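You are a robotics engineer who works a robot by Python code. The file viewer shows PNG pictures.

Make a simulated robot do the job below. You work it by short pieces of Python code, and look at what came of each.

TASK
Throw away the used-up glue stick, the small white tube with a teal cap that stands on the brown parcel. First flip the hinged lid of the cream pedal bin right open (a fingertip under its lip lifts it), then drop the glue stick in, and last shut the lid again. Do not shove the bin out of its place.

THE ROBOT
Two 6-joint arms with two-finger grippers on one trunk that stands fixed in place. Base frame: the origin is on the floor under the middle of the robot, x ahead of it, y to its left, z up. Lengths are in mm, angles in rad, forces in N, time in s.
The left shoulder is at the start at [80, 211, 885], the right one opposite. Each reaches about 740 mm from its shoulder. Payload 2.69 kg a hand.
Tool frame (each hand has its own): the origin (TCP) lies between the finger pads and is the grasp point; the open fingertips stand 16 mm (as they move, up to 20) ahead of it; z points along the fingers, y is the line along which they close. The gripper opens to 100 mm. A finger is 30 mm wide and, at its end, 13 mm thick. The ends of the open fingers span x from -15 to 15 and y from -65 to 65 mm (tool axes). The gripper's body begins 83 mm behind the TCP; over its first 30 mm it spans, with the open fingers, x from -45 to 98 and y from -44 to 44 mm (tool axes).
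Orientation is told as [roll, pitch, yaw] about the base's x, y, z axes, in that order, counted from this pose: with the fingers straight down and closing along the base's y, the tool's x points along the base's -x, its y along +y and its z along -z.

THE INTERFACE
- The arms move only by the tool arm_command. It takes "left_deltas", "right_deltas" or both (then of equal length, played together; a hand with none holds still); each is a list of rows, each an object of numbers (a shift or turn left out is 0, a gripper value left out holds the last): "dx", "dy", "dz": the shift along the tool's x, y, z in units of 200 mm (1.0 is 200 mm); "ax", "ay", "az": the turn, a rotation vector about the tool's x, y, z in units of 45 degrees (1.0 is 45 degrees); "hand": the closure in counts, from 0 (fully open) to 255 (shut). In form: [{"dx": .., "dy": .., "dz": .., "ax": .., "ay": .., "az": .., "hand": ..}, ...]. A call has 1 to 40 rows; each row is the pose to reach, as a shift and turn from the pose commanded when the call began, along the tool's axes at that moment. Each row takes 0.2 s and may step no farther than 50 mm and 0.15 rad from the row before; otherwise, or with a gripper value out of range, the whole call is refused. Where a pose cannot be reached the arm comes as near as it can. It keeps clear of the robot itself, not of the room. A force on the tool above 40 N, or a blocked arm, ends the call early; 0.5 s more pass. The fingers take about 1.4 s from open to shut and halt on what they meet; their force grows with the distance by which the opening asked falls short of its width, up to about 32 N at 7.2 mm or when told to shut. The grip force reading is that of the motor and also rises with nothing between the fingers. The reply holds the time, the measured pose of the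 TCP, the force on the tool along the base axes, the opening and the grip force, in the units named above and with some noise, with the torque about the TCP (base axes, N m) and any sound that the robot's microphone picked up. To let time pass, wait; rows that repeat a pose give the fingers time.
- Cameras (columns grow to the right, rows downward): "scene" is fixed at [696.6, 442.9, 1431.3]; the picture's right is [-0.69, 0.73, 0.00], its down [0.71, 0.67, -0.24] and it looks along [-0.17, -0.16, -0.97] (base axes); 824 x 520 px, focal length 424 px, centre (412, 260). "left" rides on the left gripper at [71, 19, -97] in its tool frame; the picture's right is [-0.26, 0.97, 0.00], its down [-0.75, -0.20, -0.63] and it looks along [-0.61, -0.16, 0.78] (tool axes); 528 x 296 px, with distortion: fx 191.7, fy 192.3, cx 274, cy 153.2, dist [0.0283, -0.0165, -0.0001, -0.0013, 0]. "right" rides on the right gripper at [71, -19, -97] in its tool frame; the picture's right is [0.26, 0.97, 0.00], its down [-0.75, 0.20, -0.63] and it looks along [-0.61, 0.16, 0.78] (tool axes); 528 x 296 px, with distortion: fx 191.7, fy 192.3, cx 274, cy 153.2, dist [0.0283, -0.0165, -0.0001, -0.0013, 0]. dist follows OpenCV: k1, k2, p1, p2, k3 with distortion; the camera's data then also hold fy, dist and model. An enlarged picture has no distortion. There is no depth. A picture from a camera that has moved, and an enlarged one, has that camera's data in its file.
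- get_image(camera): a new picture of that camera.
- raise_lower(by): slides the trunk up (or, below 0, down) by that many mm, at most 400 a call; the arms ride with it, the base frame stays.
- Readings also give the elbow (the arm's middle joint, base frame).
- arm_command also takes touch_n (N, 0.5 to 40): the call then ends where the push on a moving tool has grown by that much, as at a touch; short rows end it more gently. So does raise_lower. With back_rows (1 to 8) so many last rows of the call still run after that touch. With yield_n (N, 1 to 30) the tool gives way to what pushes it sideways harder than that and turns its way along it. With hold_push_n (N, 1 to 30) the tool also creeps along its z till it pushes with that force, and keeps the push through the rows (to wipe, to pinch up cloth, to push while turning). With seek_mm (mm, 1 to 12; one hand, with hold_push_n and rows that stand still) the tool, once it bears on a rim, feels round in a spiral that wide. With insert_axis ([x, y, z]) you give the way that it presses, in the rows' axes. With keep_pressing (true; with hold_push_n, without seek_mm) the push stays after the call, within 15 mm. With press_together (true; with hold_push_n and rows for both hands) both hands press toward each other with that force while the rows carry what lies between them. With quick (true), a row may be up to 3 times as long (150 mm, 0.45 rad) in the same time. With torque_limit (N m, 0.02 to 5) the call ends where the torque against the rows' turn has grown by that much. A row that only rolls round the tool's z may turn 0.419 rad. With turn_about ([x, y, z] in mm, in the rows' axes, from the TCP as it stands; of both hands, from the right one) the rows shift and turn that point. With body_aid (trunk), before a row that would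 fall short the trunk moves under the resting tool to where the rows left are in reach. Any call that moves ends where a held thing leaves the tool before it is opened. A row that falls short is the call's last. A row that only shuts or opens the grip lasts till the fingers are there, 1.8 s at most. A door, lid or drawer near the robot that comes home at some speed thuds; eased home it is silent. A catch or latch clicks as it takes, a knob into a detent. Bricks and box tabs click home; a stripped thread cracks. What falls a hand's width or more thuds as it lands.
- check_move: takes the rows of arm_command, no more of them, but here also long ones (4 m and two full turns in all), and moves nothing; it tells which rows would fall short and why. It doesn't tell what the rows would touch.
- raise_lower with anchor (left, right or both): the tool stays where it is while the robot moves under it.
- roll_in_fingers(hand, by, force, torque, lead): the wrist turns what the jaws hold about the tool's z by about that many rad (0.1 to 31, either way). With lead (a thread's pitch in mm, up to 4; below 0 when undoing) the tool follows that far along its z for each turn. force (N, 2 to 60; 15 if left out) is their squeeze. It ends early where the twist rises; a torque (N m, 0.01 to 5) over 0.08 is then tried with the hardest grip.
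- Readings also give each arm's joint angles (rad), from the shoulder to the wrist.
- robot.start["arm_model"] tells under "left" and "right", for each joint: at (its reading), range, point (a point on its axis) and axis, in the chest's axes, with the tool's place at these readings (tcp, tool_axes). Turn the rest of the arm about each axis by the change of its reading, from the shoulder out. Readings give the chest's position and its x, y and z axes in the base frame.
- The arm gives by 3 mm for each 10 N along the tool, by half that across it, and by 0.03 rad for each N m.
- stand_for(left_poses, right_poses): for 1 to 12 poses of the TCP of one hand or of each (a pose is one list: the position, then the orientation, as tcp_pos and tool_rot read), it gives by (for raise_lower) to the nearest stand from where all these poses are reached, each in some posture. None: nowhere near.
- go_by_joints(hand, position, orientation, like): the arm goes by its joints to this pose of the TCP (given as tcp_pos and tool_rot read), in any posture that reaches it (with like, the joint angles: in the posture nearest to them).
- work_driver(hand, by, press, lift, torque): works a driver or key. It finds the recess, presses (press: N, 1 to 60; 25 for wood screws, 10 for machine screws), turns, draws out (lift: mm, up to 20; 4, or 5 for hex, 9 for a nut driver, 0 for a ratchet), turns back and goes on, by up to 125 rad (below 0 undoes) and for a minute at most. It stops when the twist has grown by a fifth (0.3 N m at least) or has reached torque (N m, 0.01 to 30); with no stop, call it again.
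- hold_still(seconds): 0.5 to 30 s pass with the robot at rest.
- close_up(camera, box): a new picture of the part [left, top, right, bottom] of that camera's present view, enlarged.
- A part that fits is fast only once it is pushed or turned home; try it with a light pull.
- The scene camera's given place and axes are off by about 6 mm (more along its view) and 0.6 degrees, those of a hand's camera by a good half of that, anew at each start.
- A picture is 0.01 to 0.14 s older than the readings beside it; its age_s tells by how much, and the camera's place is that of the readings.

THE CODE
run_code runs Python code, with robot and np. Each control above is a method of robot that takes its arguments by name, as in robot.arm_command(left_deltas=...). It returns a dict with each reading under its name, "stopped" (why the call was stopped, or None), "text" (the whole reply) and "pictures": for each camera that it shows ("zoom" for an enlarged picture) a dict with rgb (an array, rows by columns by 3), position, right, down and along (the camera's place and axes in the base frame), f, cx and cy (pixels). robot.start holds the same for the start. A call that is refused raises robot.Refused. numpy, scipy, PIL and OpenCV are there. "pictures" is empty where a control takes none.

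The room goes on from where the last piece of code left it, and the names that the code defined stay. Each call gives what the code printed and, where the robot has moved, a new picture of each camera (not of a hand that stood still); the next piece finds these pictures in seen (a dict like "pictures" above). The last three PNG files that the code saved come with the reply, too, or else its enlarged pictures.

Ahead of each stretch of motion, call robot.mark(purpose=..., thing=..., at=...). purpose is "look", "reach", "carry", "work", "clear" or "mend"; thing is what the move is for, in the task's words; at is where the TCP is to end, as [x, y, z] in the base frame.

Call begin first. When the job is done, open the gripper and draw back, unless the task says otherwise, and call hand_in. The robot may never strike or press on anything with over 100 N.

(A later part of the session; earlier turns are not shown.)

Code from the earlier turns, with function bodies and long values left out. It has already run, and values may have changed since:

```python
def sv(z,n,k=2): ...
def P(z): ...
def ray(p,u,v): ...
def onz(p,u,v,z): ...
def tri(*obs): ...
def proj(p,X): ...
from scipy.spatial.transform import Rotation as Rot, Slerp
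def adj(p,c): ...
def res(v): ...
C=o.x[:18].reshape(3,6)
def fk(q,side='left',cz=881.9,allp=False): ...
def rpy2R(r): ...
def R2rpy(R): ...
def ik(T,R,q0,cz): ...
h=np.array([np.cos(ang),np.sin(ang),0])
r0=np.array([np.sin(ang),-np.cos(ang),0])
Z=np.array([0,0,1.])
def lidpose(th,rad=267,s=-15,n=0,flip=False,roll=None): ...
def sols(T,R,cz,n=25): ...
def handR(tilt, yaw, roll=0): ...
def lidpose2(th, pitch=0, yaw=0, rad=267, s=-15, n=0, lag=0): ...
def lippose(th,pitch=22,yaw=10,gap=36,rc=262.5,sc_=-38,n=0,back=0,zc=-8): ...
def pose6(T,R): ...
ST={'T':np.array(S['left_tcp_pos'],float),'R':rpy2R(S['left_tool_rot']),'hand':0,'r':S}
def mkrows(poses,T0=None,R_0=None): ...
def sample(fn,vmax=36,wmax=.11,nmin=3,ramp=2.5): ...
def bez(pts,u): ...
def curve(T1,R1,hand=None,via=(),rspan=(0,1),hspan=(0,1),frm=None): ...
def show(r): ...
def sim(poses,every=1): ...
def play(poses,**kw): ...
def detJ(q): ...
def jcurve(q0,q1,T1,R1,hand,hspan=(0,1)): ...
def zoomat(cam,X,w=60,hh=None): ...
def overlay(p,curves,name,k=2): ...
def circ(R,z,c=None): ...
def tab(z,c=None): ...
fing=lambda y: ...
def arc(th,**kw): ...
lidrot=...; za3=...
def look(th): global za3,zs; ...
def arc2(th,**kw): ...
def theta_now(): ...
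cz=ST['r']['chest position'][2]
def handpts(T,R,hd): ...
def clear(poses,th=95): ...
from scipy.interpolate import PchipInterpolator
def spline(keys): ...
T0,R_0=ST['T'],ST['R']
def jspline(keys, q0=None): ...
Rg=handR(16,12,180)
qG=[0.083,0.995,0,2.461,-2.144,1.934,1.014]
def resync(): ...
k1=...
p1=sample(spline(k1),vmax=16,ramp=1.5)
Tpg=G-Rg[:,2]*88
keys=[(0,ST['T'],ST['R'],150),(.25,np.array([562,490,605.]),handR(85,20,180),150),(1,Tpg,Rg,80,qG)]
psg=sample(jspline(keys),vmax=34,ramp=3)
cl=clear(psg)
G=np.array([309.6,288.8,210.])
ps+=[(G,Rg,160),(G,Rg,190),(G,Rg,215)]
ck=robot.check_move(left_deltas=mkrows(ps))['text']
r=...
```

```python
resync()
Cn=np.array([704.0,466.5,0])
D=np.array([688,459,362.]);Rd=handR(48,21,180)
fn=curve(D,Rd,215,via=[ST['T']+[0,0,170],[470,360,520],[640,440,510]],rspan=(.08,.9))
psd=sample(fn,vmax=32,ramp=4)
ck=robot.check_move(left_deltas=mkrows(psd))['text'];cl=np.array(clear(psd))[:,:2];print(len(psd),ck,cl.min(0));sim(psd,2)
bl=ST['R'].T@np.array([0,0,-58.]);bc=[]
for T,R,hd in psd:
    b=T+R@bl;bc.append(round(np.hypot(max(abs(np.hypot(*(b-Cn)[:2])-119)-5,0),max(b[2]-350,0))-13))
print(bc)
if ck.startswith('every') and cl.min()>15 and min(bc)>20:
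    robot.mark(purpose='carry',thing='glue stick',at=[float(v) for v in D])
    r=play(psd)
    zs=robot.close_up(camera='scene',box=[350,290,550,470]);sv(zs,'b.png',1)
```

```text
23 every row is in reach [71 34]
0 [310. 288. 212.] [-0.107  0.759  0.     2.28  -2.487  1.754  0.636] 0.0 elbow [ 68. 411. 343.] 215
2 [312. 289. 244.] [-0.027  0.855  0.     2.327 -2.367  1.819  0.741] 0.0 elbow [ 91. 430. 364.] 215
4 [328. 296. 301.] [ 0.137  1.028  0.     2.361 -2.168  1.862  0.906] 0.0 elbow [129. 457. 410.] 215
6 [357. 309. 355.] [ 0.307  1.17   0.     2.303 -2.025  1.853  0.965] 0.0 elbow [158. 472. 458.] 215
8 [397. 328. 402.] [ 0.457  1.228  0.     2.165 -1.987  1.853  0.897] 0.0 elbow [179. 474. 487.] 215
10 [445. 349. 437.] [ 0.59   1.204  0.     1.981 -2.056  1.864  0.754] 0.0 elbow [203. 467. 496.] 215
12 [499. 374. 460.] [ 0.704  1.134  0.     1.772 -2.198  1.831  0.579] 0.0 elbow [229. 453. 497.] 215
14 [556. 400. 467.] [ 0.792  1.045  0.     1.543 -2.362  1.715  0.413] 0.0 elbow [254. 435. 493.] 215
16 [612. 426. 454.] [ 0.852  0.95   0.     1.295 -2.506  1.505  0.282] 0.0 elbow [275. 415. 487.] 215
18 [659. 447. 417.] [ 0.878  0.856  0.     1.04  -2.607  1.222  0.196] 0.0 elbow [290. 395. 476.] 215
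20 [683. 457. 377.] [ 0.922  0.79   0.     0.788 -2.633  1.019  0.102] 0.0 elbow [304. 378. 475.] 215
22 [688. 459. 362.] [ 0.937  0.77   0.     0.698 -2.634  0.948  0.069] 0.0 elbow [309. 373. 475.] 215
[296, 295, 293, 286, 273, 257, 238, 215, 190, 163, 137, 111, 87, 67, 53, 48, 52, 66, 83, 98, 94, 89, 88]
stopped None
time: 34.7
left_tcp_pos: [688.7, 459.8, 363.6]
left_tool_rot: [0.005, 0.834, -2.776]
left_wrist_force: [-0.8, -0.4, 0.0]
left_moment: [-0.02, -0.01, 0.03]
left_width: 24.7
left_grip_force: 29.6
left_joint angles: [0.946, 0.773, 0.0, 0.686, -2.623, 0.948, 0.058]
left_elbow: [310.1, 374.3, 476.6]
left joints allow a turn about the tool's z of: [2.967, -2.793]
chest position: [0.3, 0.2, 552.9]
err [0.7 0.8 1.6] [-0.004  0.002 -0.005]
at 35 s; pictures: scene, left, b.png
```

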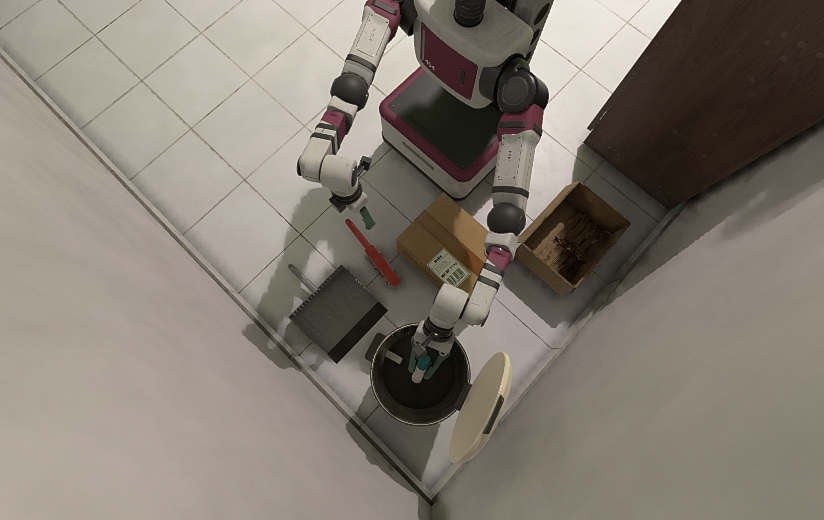

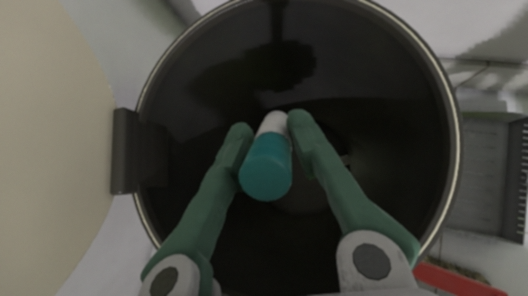

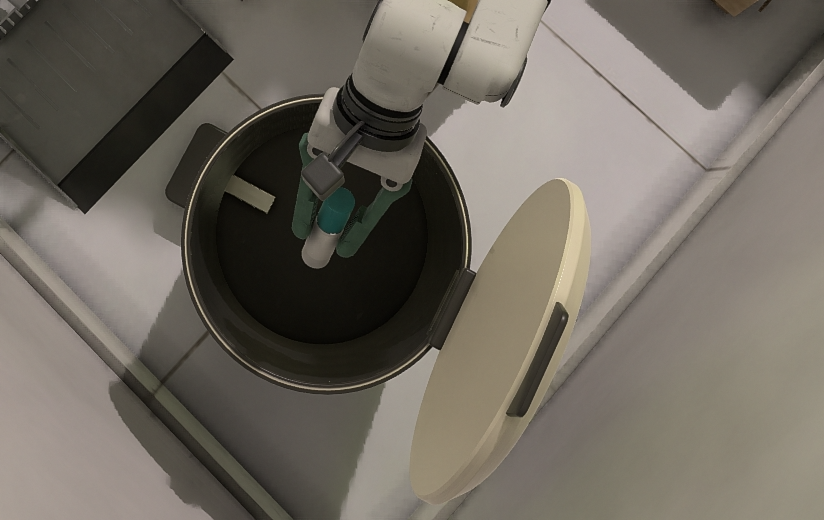

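```python
robot.mark(purpose='clear',thing='glue stick',at=[float(v) for v in D])
r=play([(ST['T'],ST['R'],140)])
zs=robot.close_up(camera='scene',box=[350,305,550,475]);sv(zs,'b.png',1)
overlay(adj(zs,C[0]),[(lidrot(tab(357.5,np.array([705.9,466.5,0])),95),(255,0,0)),(lidrot(circ(125,349.5,np.array([705.9,466.5,0])),95),(0,255,255)),(circ(123,349),(0,0,255))],'c.png',1)
```

```text
stopped None
time: 35.9
left_tcp_pos: [688.8, 459.6, 363.7]
left_tool_rot: [0.004, 0.835, -2.774]
left_wrist_force: [0.1, 0.7, -0.1]
left_mean force: [0.17, 0.09, -0.3]
left_moment: [0.02, 0.02, 0.01]
left_width: 45.3
left_grip_force: 0.0
left_joint angles: [0.946, 0.773, 0.0, 0.686, -2.623, 0.948, 0.058]
left_elbow: [310.1, 374.3, 476.6]
left joints allow a turn about the tool's z of: [2.967, -2.793]
chest position: [0.2, 0.1, 552.9]
heard: thud
err [0.8 0.6 1.7] [-0.003  0.002 -0.002]
at 36 s; pictures: scene, left, b.png, c.png
```

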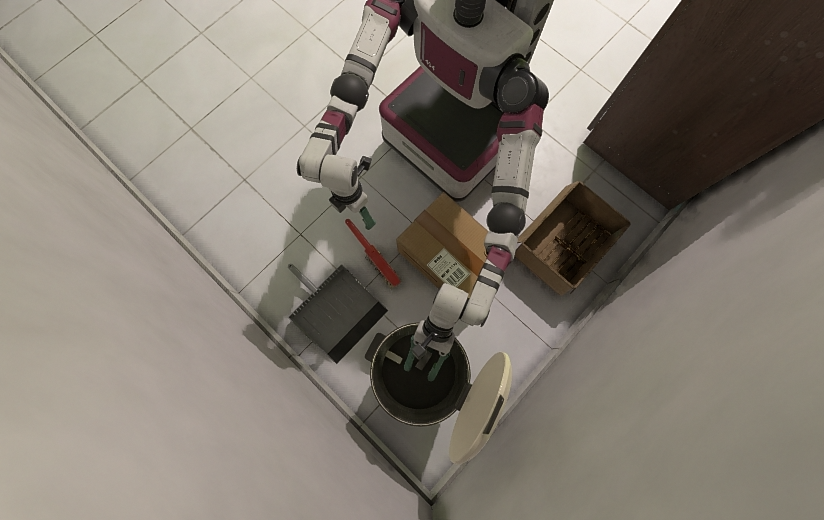

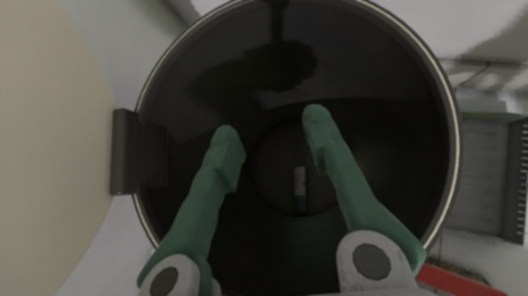

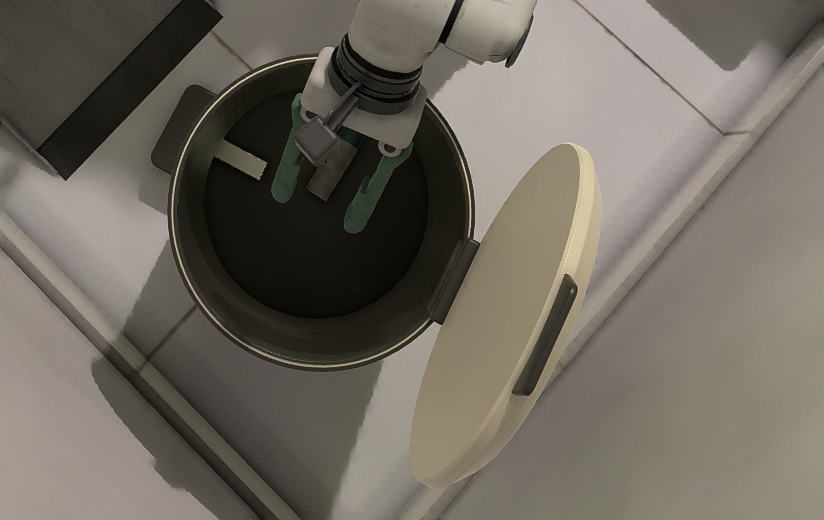

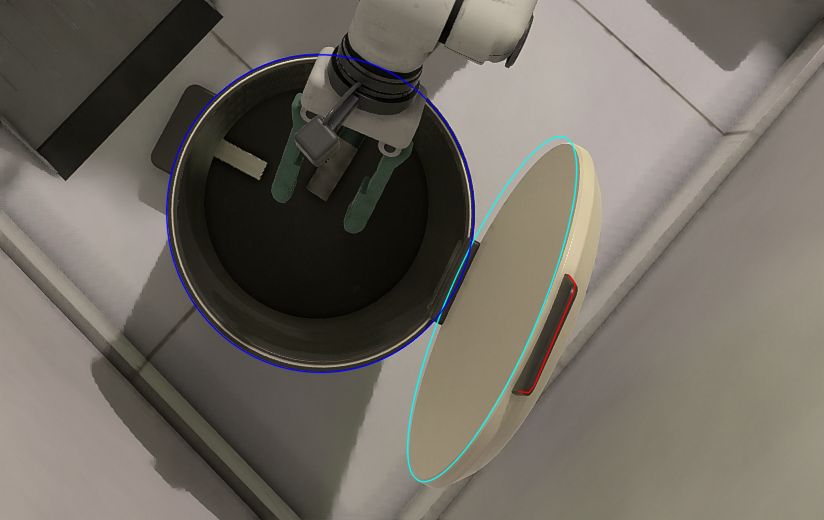

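```python
resync()
ang=np.radians(15.9);H=np.array([670.3,584.2,352.])
h=np.array([np.cos(ang),np.sin(ang),0]);r0=np.array([np.sin(ang),-np.cos(ang),0]);Cn=(H+122.5*r0)*[1,1,0];print(Cn)
Te,Re=lippose(91.2,pitch=1,gap=40,rc=262)
qE=[0.755,1.056,0,0.754,-1.021,0.208,-1.257]
keys=[(0,ST['T'],ST['R'],140),(.42,np.array([632,478,520.]),handR(76,20,180),140),
      (.8,Te-h*48+Z*16+r0*22,Re@Rot.from_euler('y',-3,degrees=True).as_matrix(),140,[0.6,1.3,0,1.05,-1.83,.28,-.06]),
      (.92,Te-h*24+Z*8+r0*3,Re,140),(1,Te,Re,140,qE)]
pe=sample(jspline(keys),vmax=28,ramp=4.5)
ck=robot.check_move(left_deltas=mkrows(pe))['text'];cl=np.array(clear(pe))[:,:2];print(len(pe),ck);print(cl.T);sim(pe)
lip=lidrot([Cn+a*r0+s*h+355.5*Z for a in(120,143) for s in(-38,38)],95)
for T,R,hd in pe[-8:]:print(((lip-T)@R)[2].round())
```

```text
[703.86  466.387   0.   ]
19 every row is in reach
[[ 73  71  70  69  68  69  70  70  60  41  27  17   9  23  31  18  10   7   6]
 [ 38  44  55  69  88 106 124 141 150 160 176 194 212 229 235 222 213 208 207]]
0 [689. 460. 367.] [ 0.943  0.775  0.     0.696 -2.627  0.946  0.067] 0.0 elbow [309. 374. 477.] 140
1 [689. 462. 375.] [ 0.932  0.785  0.     0.734 -2.626  0.946  0.094] 0.0 elbow [306. 377. 476.] 140
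2 [689. 465. 390.] [ 0.912  0.803  0.     0.799 -2.626  0.946  0.136] 0.0 elbow [301. 382. 475.] 140
3 [687. 467. 411.] [ 0.884  0.83   0.     0.891 -2.625  0.945  0.194] 0.0 elbow [294. 390. 473.] 140
4 [683. 468. 438.] [ 0.846  0.867  0.     1.012 -2.623  0.942  0.264] 0.0 elbow [284. 400. 471.] 140
5 [675. 467. 464.] [ 0.804  0.908  0.     1.134 -2.62   0.938  0.33 ] 0.0 elbow [273. 410. 470.] 140
6 [664. 463. 489.] [ 0.758  0.958  0.     1.259 -2.615  0.93   0.389] 0.0 elbow [260. 422. 470.] 140
7 [648. 463. 510.] [ 0.701  1.024  0.     1.379 -2.604  0.916  0.44 ] 0.0 elbow [243. 437. 473.] 140
8 [631. 480. 520.] [ 0.648  1.101  0.     1.43  -2.587  0.894  0.458] 0.0 elbow [224. 451. 481.] 140
9 [622. 501. 534.] [ 0.609  1.175  0.     1.404 -2.516  0.794  0.42 ] 0.0 elbow [209. 462. 492.] 140
10 [617. 515. 557.] [ 0.579  1.238  0.     1.354 -2.398  0.645  0.343] 0.0 elbow [197. 471. 503.] 140
11 [612. 527. 581.] [ 0.559  1.284  0.     1.299 -2.267  0.508  0.251] 0.0 elbow [188. 476. 512.] 140
12 [605. 540. 604.] [ 0.545  1.317  0.     1.241 -2.127  0.392  0.146] 0.0 elbow [182. 479. 518.] 140
13 [598. 556. 624.] [ 0.537  1.336  0.     1.176 -1.966  0.297  0.016] 0.0 elbow [179. 481. 522.] 140
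14 [600. 578. 633.] [ 0.57   1.265  0.     1.039 -1.551  0.212 -0.46 ] 0.0 elbow [192. 474. 508.] 140
15 [612. 591. 623.] [ 0.634  1.158  0.     0.922 -1.24   0.189 -0.906] 0.0 elbow [215. 459. 492.] 140
16 [623. 599. 617.] [ 0.696  1.101  0.     0.83  -1.099  0.2   -1.127] 0.0 elbow [232. 449. 488.] 140
17 [632. 601. 615.] [ 0.747  1.067  0.     0.767 -1.03   0.219 -1.246] 0.0 elbow [244. 441. 490.] 140
18 [635. 600. 615.] [ 0.763  1.056  0.     0.747 -1.013  0.227 -1.279] 0.0 elbow [248. 439. 490.] 140
[ 34. -68.  32.]
[ 10. -53.  36.]
[-12. -34.  37.]
[-21. -15.  28.]
[-9. -5. 14.]
[-1.  1.  3.]
[ 2. -0. -5.]
[ 3. -1. -8.]
at 36 s; pictures: scene
```

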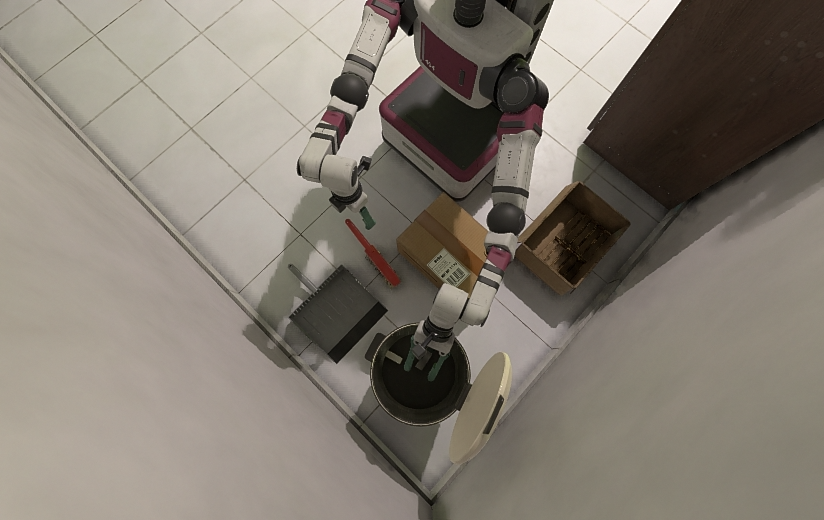

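```python
keys=[(0,ST['T'],ST['R'],140),(.42,np.array([618,468,535.]),handR(77,20,180),140),
      (.65,np.array([582,522,615.]),handR(91,17,180),140),
      (.8,Te-h*54+Z*17+r0*14,Re@Rot.from_euler('y',-3,degrees=True).as_matrix(),140,[0.6,1.3,0,1.05,-1.83,.28,-.06]),
      (.92,Te-h*24+Z*8+r0*2,Re,140),(1,Te,Re,140,qE)]
pe=sample(jspline(keys),vmax=27,ramp=5)
ck=robot.check_move(left_deltas=mkrows(pe))['text'];cl=np.array(clear(pe))[:,:2];print(len(pe),ck);print(cl.T)
if ck.startswith('every') and cl[:-4].min()>19:
    robot.mark(purpose='reach',thing='lip of the pedal bin lid',at=[float(v) for v in Te])
    r=play(pe);look(95)
```

```text
23 every row is in reach
[[ 73  75  77  80  83  87  90  92  92  87  68  44  25  13  23  36  34  34  26  17  10   7   6]
 [ 38  44  53  66  83 102 120 137 153 165 167 174 187 204 224 234 239 239 231 221 212 208 207]]
at 36 s; pictures: scene
```

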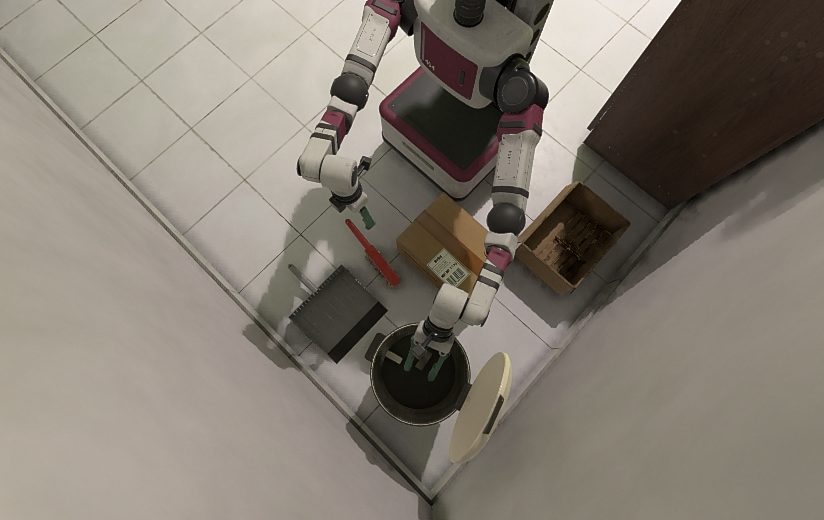

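```python
keys=[(0,ST['T'],ST['R'],140),(.42,np.array([628,462,555.]),handR(77,20,180),140),
      (.63,np.array([592,512,628.]),handR(90,17,180),140),
      (.8,Te-h*52+Z*19+r0*14,Re@Rot.from_euler('y',-3,degrees=True).as_matrix(),140,[0.6,1.3,0,1.05,-1.83,.28,-.06]),
      (.92,Te-h*24+Z*8+r0*2,Re,140),(1,Te,Re,140,qE)]
pe=sample(jspline(keys),vmax=27,ramp=5)
ck=robot.check_move(left_deltas=mkrows(pe))['text'];cl=np.array(clear(pe))[:,:2];print(len(pe),ck);print(cl.T)
if ck.startswith('every') and cl[:-4].min()>19:
    robot.mark(purpose='reach',thing='lip of the pedal bin lid',at=[float(v) for v in Te])
    r=play(pe);look(95)
```

```text
24 every row is in reach
[[ 74  76  79  84  89  94  99 102 103 101  92  71  50  35  32  45  41  33  35  28  16  10   7   6]
 [ 38  44  53  67  84 100 120 140 157 174 183 186 196 212 230 241 239 239 240 232 220 212 208 207]]
stopped None
time: 41.2
left_tcp_pos: [634.3, 600.5, 614.6]
left_tool_rot: [3.032, 1.395, 0.156]
left_wrist_force: [-0.7, -0.2, 0.0]
left_moment: [-0.03, 0.0, -0.01]
left_width: 45.3
left_grip_force: 0.0
left_joint angles: [0.759, 1.061, 0.0, 0.754, -1.033, 0.222, -1.253]
left_elbow: [246.2, 437.8, 492.4]
left joints allow a turn about the tool's z of: [1.745, -4.189]
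chest position: [0.2, 0.1, 552.9]
err [-0.41   0.059 -0.376] [-0.001 -0.     0.004]
at 41 s; pictures: scene, left, a.png, c.png
```

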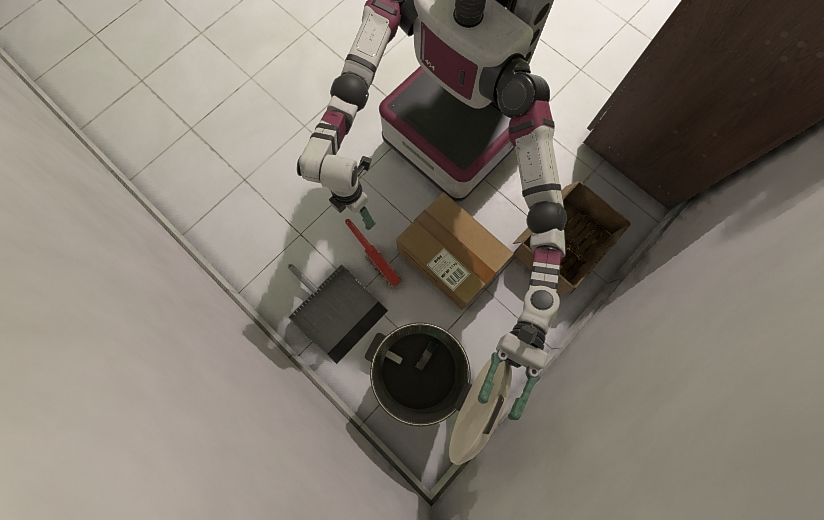

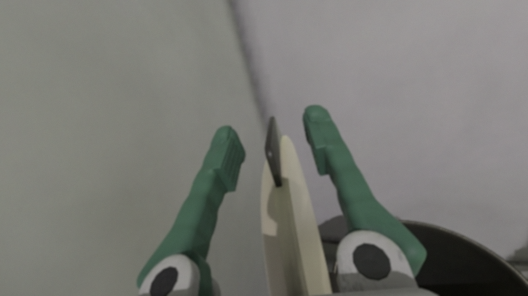

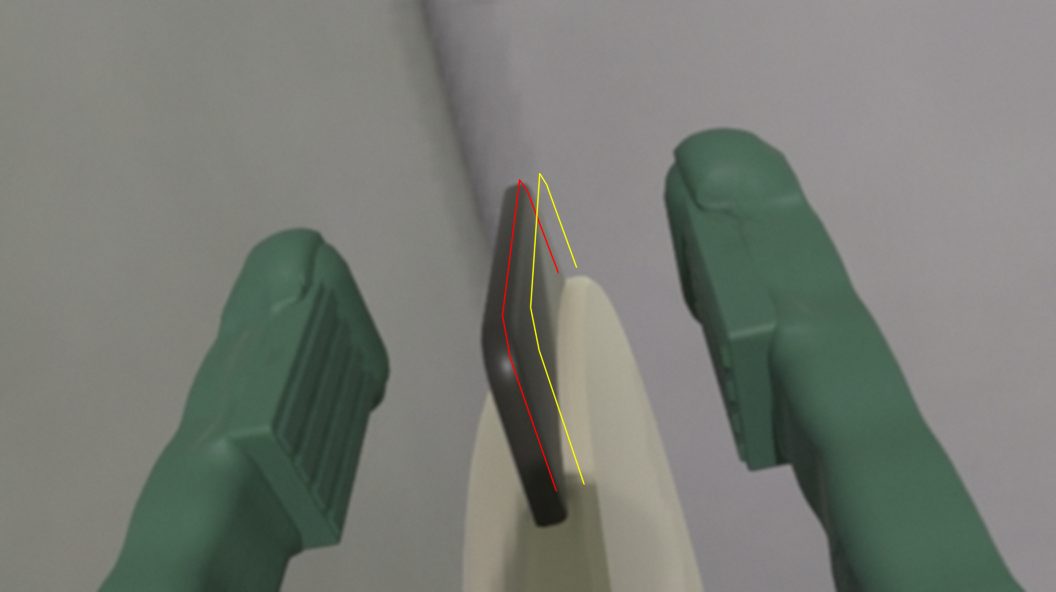

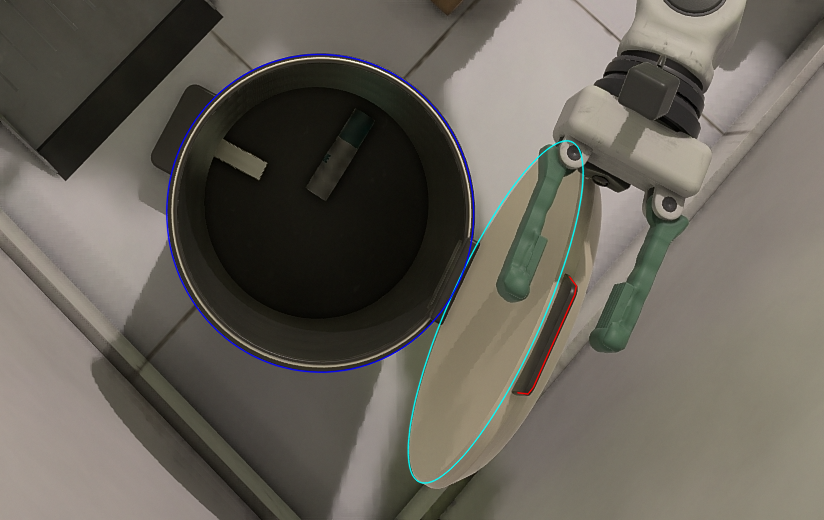

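```python
def arc3(th):
    T,R=lippose(th,pitch=np.interp(th,[0,20,91.2],[22,22,1]),gap=np.interp(th,[80,91.2],[31,40]),rc=np.interp(th,[0,30,80,91.2],[262,261,261,262]),n=np.interp(th,[0,3],[-2,0]))
    return T,R,np.interp(th,[84,91.2],[176,140])
v=np.r_[.5,1,1.5,2,2.5,3,3.4,[3.8]*16,3.4,3,2.5,2,1.6,1.2,1,.9,.8,.5];ths=91.2*(1-np.cumsum(v)/v.sum())
pc=[arc3(max(t,0)) for t in ths]
ck=robot.check_move(left_deltas=mkrows(pc))['text'];print(len(pc),ck);sim(pc,8)
if ck.startswith('every'):
    robot.mark(purpose='work',thing='hinged lid of the pedal bin',at=[float(v) for v in pc[-1][0]])
    r=play(pc);look(0);sv(za3,'b.png')
```

```text
33 every row is in reach
0 [635. 598. 615.] [ 0.762  1.056  0.     0.753 -1.025  0.227 -1.275] 0.0 elbow [248. 439. 490.] 142
8 [664. 502. 604.] [ 0.754  1.013  0.     0.939 -1.516  0.313 -1.145] 0.0 elbow [252. 432. 480.] 176
16 [699. 390. 529.] [ 0.789  0.855  0.     1.086 -2.072  0.557 -1.204] 0.0 elbow [276. 401. 457.] 176
24 [717. 330. 411.] [ 0.778  0.635  0.     1.093 -2.547  0.698 -1.409] 0.0 elbow [294. 353. 420.] 176
32 [719. 323. 361.] [ 0.751  0.556  0.     1.049 -2.719  0.655 -1.489] 0.0 elbow [293. 335. 403.] 176
stopped None
time: 48.1
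left_tcp_pos: [718.9, 322.0, 361.3]
left_tool_rot: [-1.186, -0.003, 1.679]
left_wrist_force: [0.6, 0.2, -0.1]
left_moment: [-0.02, 0.01, 0.0]
left_width: 31.2
left_grip_force: 0.1
left_joint angles: [0.75, 0.555, 0.0, 1.056, -2.731, 0.66, -1.478]
left_elbow: [293.8, 332.8, 402.4]
left joints allow a turn about the tool's z of: [1.396, -4.363]
chest position: [0.2, 0.1, 552.9]
heard: thud
err [ 0.215 -1.173 -0.074] [0.003 0.001 0.005]
at 48 s; pictures: scene, left, a.png, c.png, b.png
```

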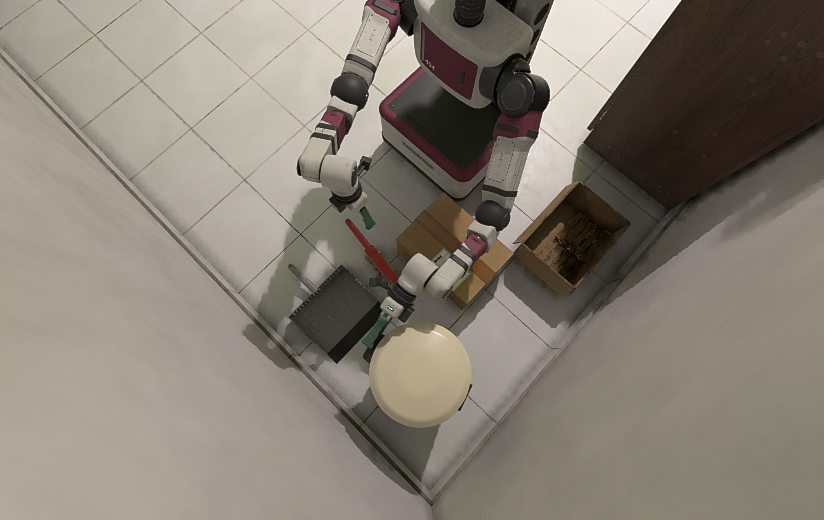

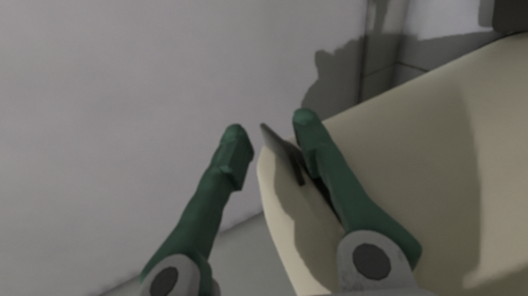

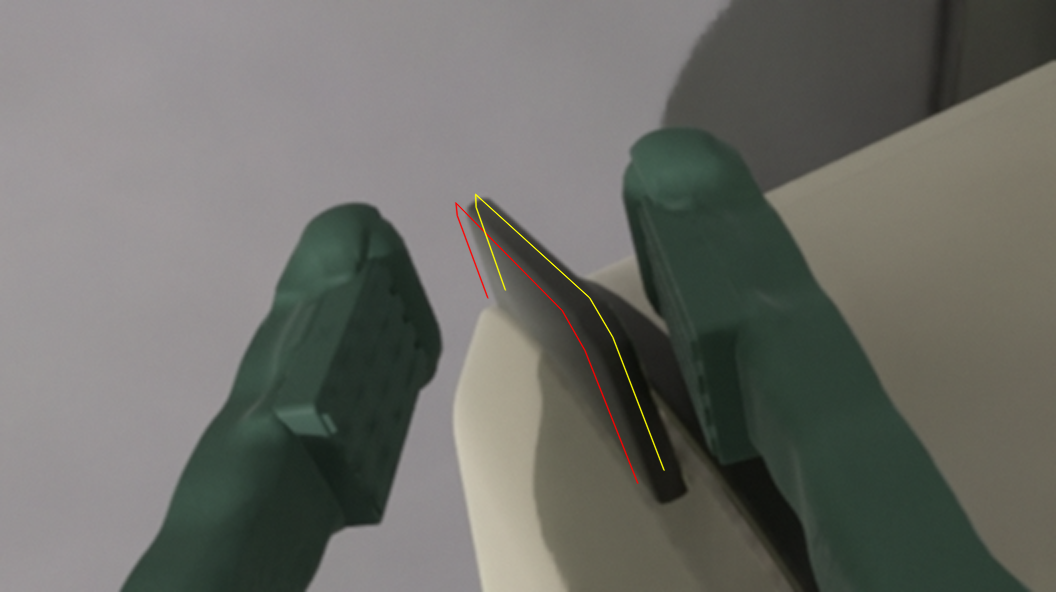

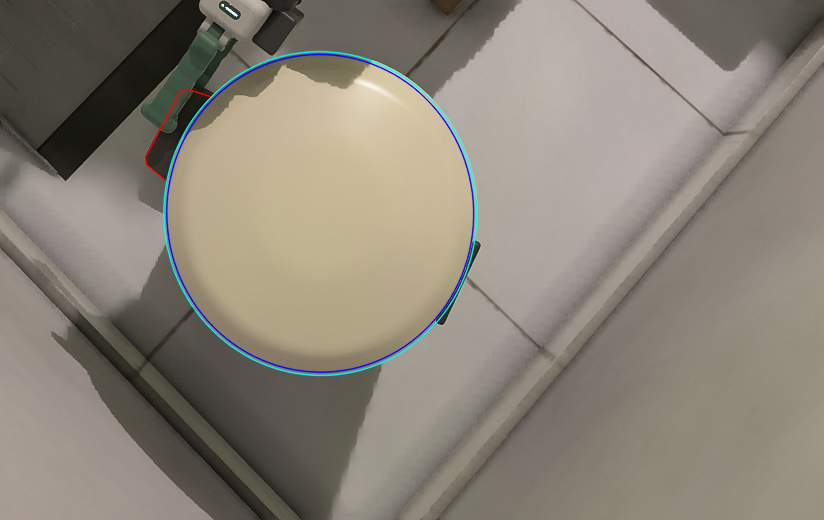

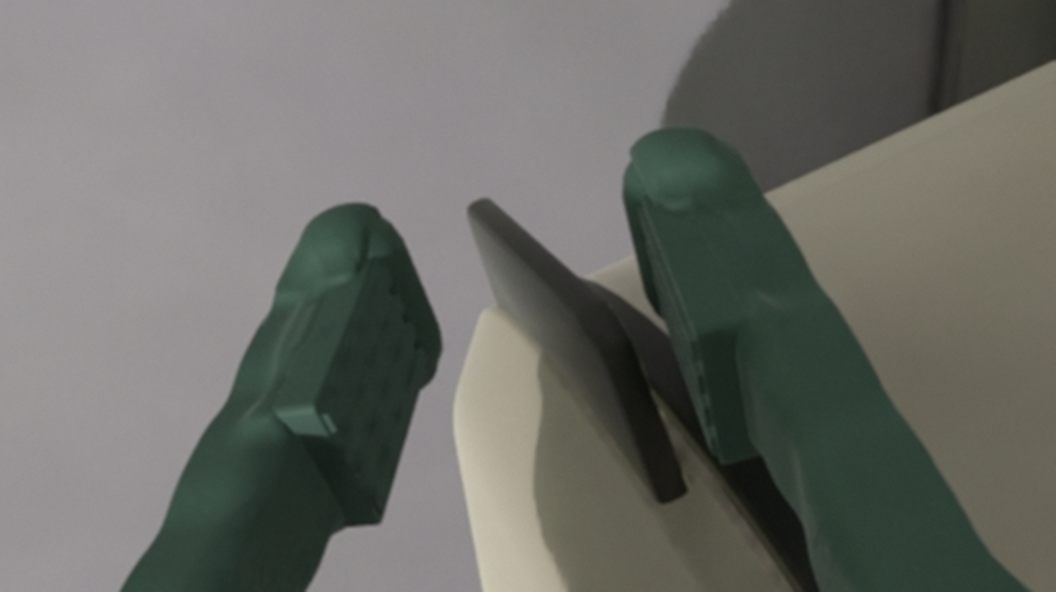

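```python
T0,R_0=ST['T'],ST['R']
Tf=T0-R_0[:,2]*150+np.array([0,0,40.])
pf=sample(curve(Tf,R_0,0,via=[T0-R_0[:,2]*90+r0*6],hspan=(.1,.9)),vmax=26,ramp=3)
ck=robot.check_move(left_deltas=mkrows(pf))['text'];print(len(pf),ck)
if ck.startswith('every'):
    robot.mark(purpose='clear',thing='pedal bin',at=[float(v) for v in Tf])
    r=play(pf)
    zf=zoomat('left',[690,370,352],110);sv(zf,'a.png')
    zs=robot.close_up(camera='scene',box=[340,300,500,450])
    overlay(adj(zs,C[0]),[(circ(125.1,352,np.array([705.7,466.9,0])),(255,0,0))],'c.png',1)
```

```text
10 every row is in reach
stopped None
time: 50.6
left_tcp_pos: [580.7, 308.1, 457.2]
left_tool_rot: [-1.192, -0.004, 1.675]
left_wrist_force: [0.2, 0.3, -0.4]
left_moment: [0.01, 0.02, -0.01]
left_width: 100.2
left_grip_force: 0.0
left_joint angles: [0.532, 0.873, 0.0, 1.951, -2.651, 1.253, -1.047]
left_elbow: [224.6, 417.7, 413.7]
left joints allow a turn about the tool's z of: [1.92, -4.014]
chest position: [0.2, 0.1, 552.9]
err [ 0.356 -0.777 -0.365] [ 0.005 -0.005  0.001]
at 51 s; pictures: scene, left, a.png, c.png
```

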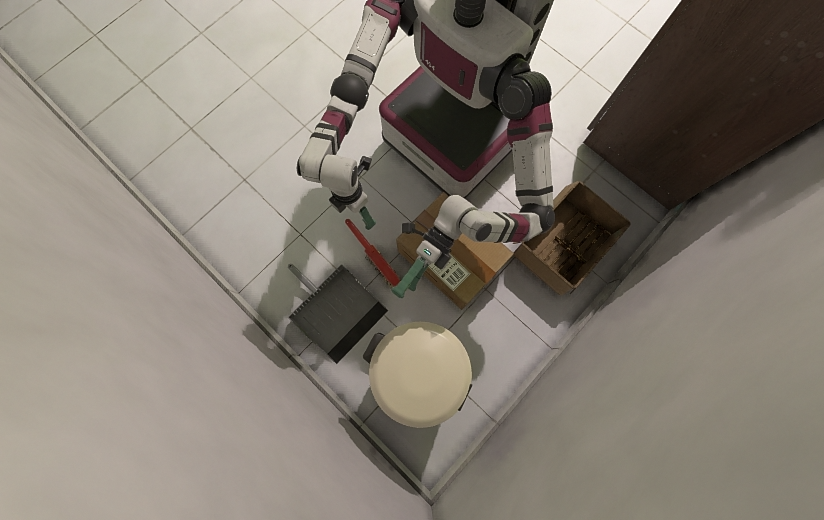

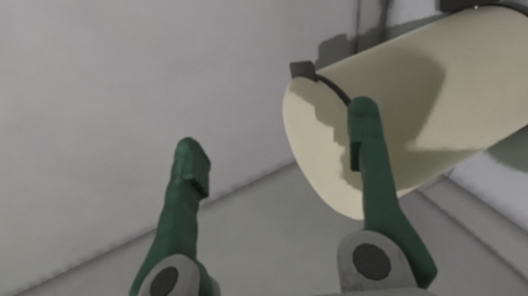

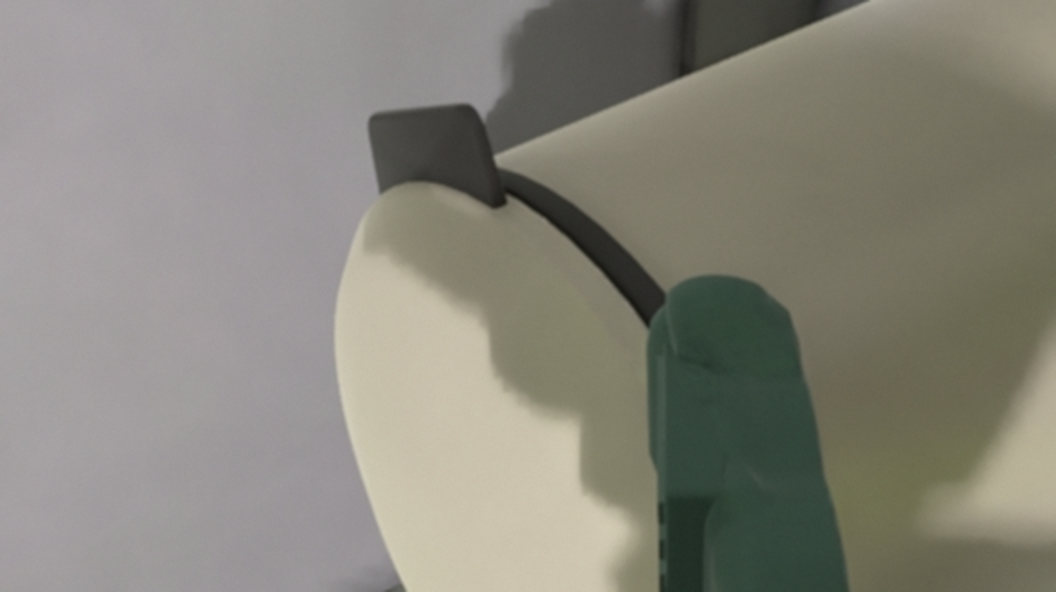

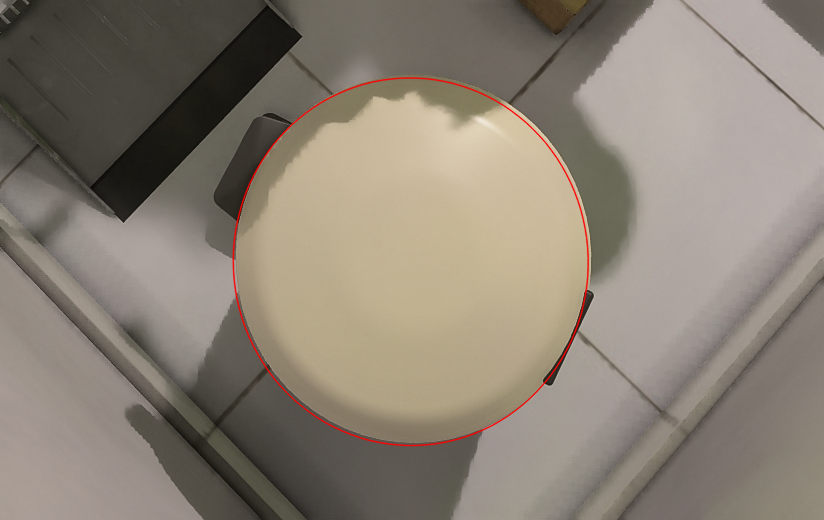

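Request:
hand_in()

```text
Handed in.
```

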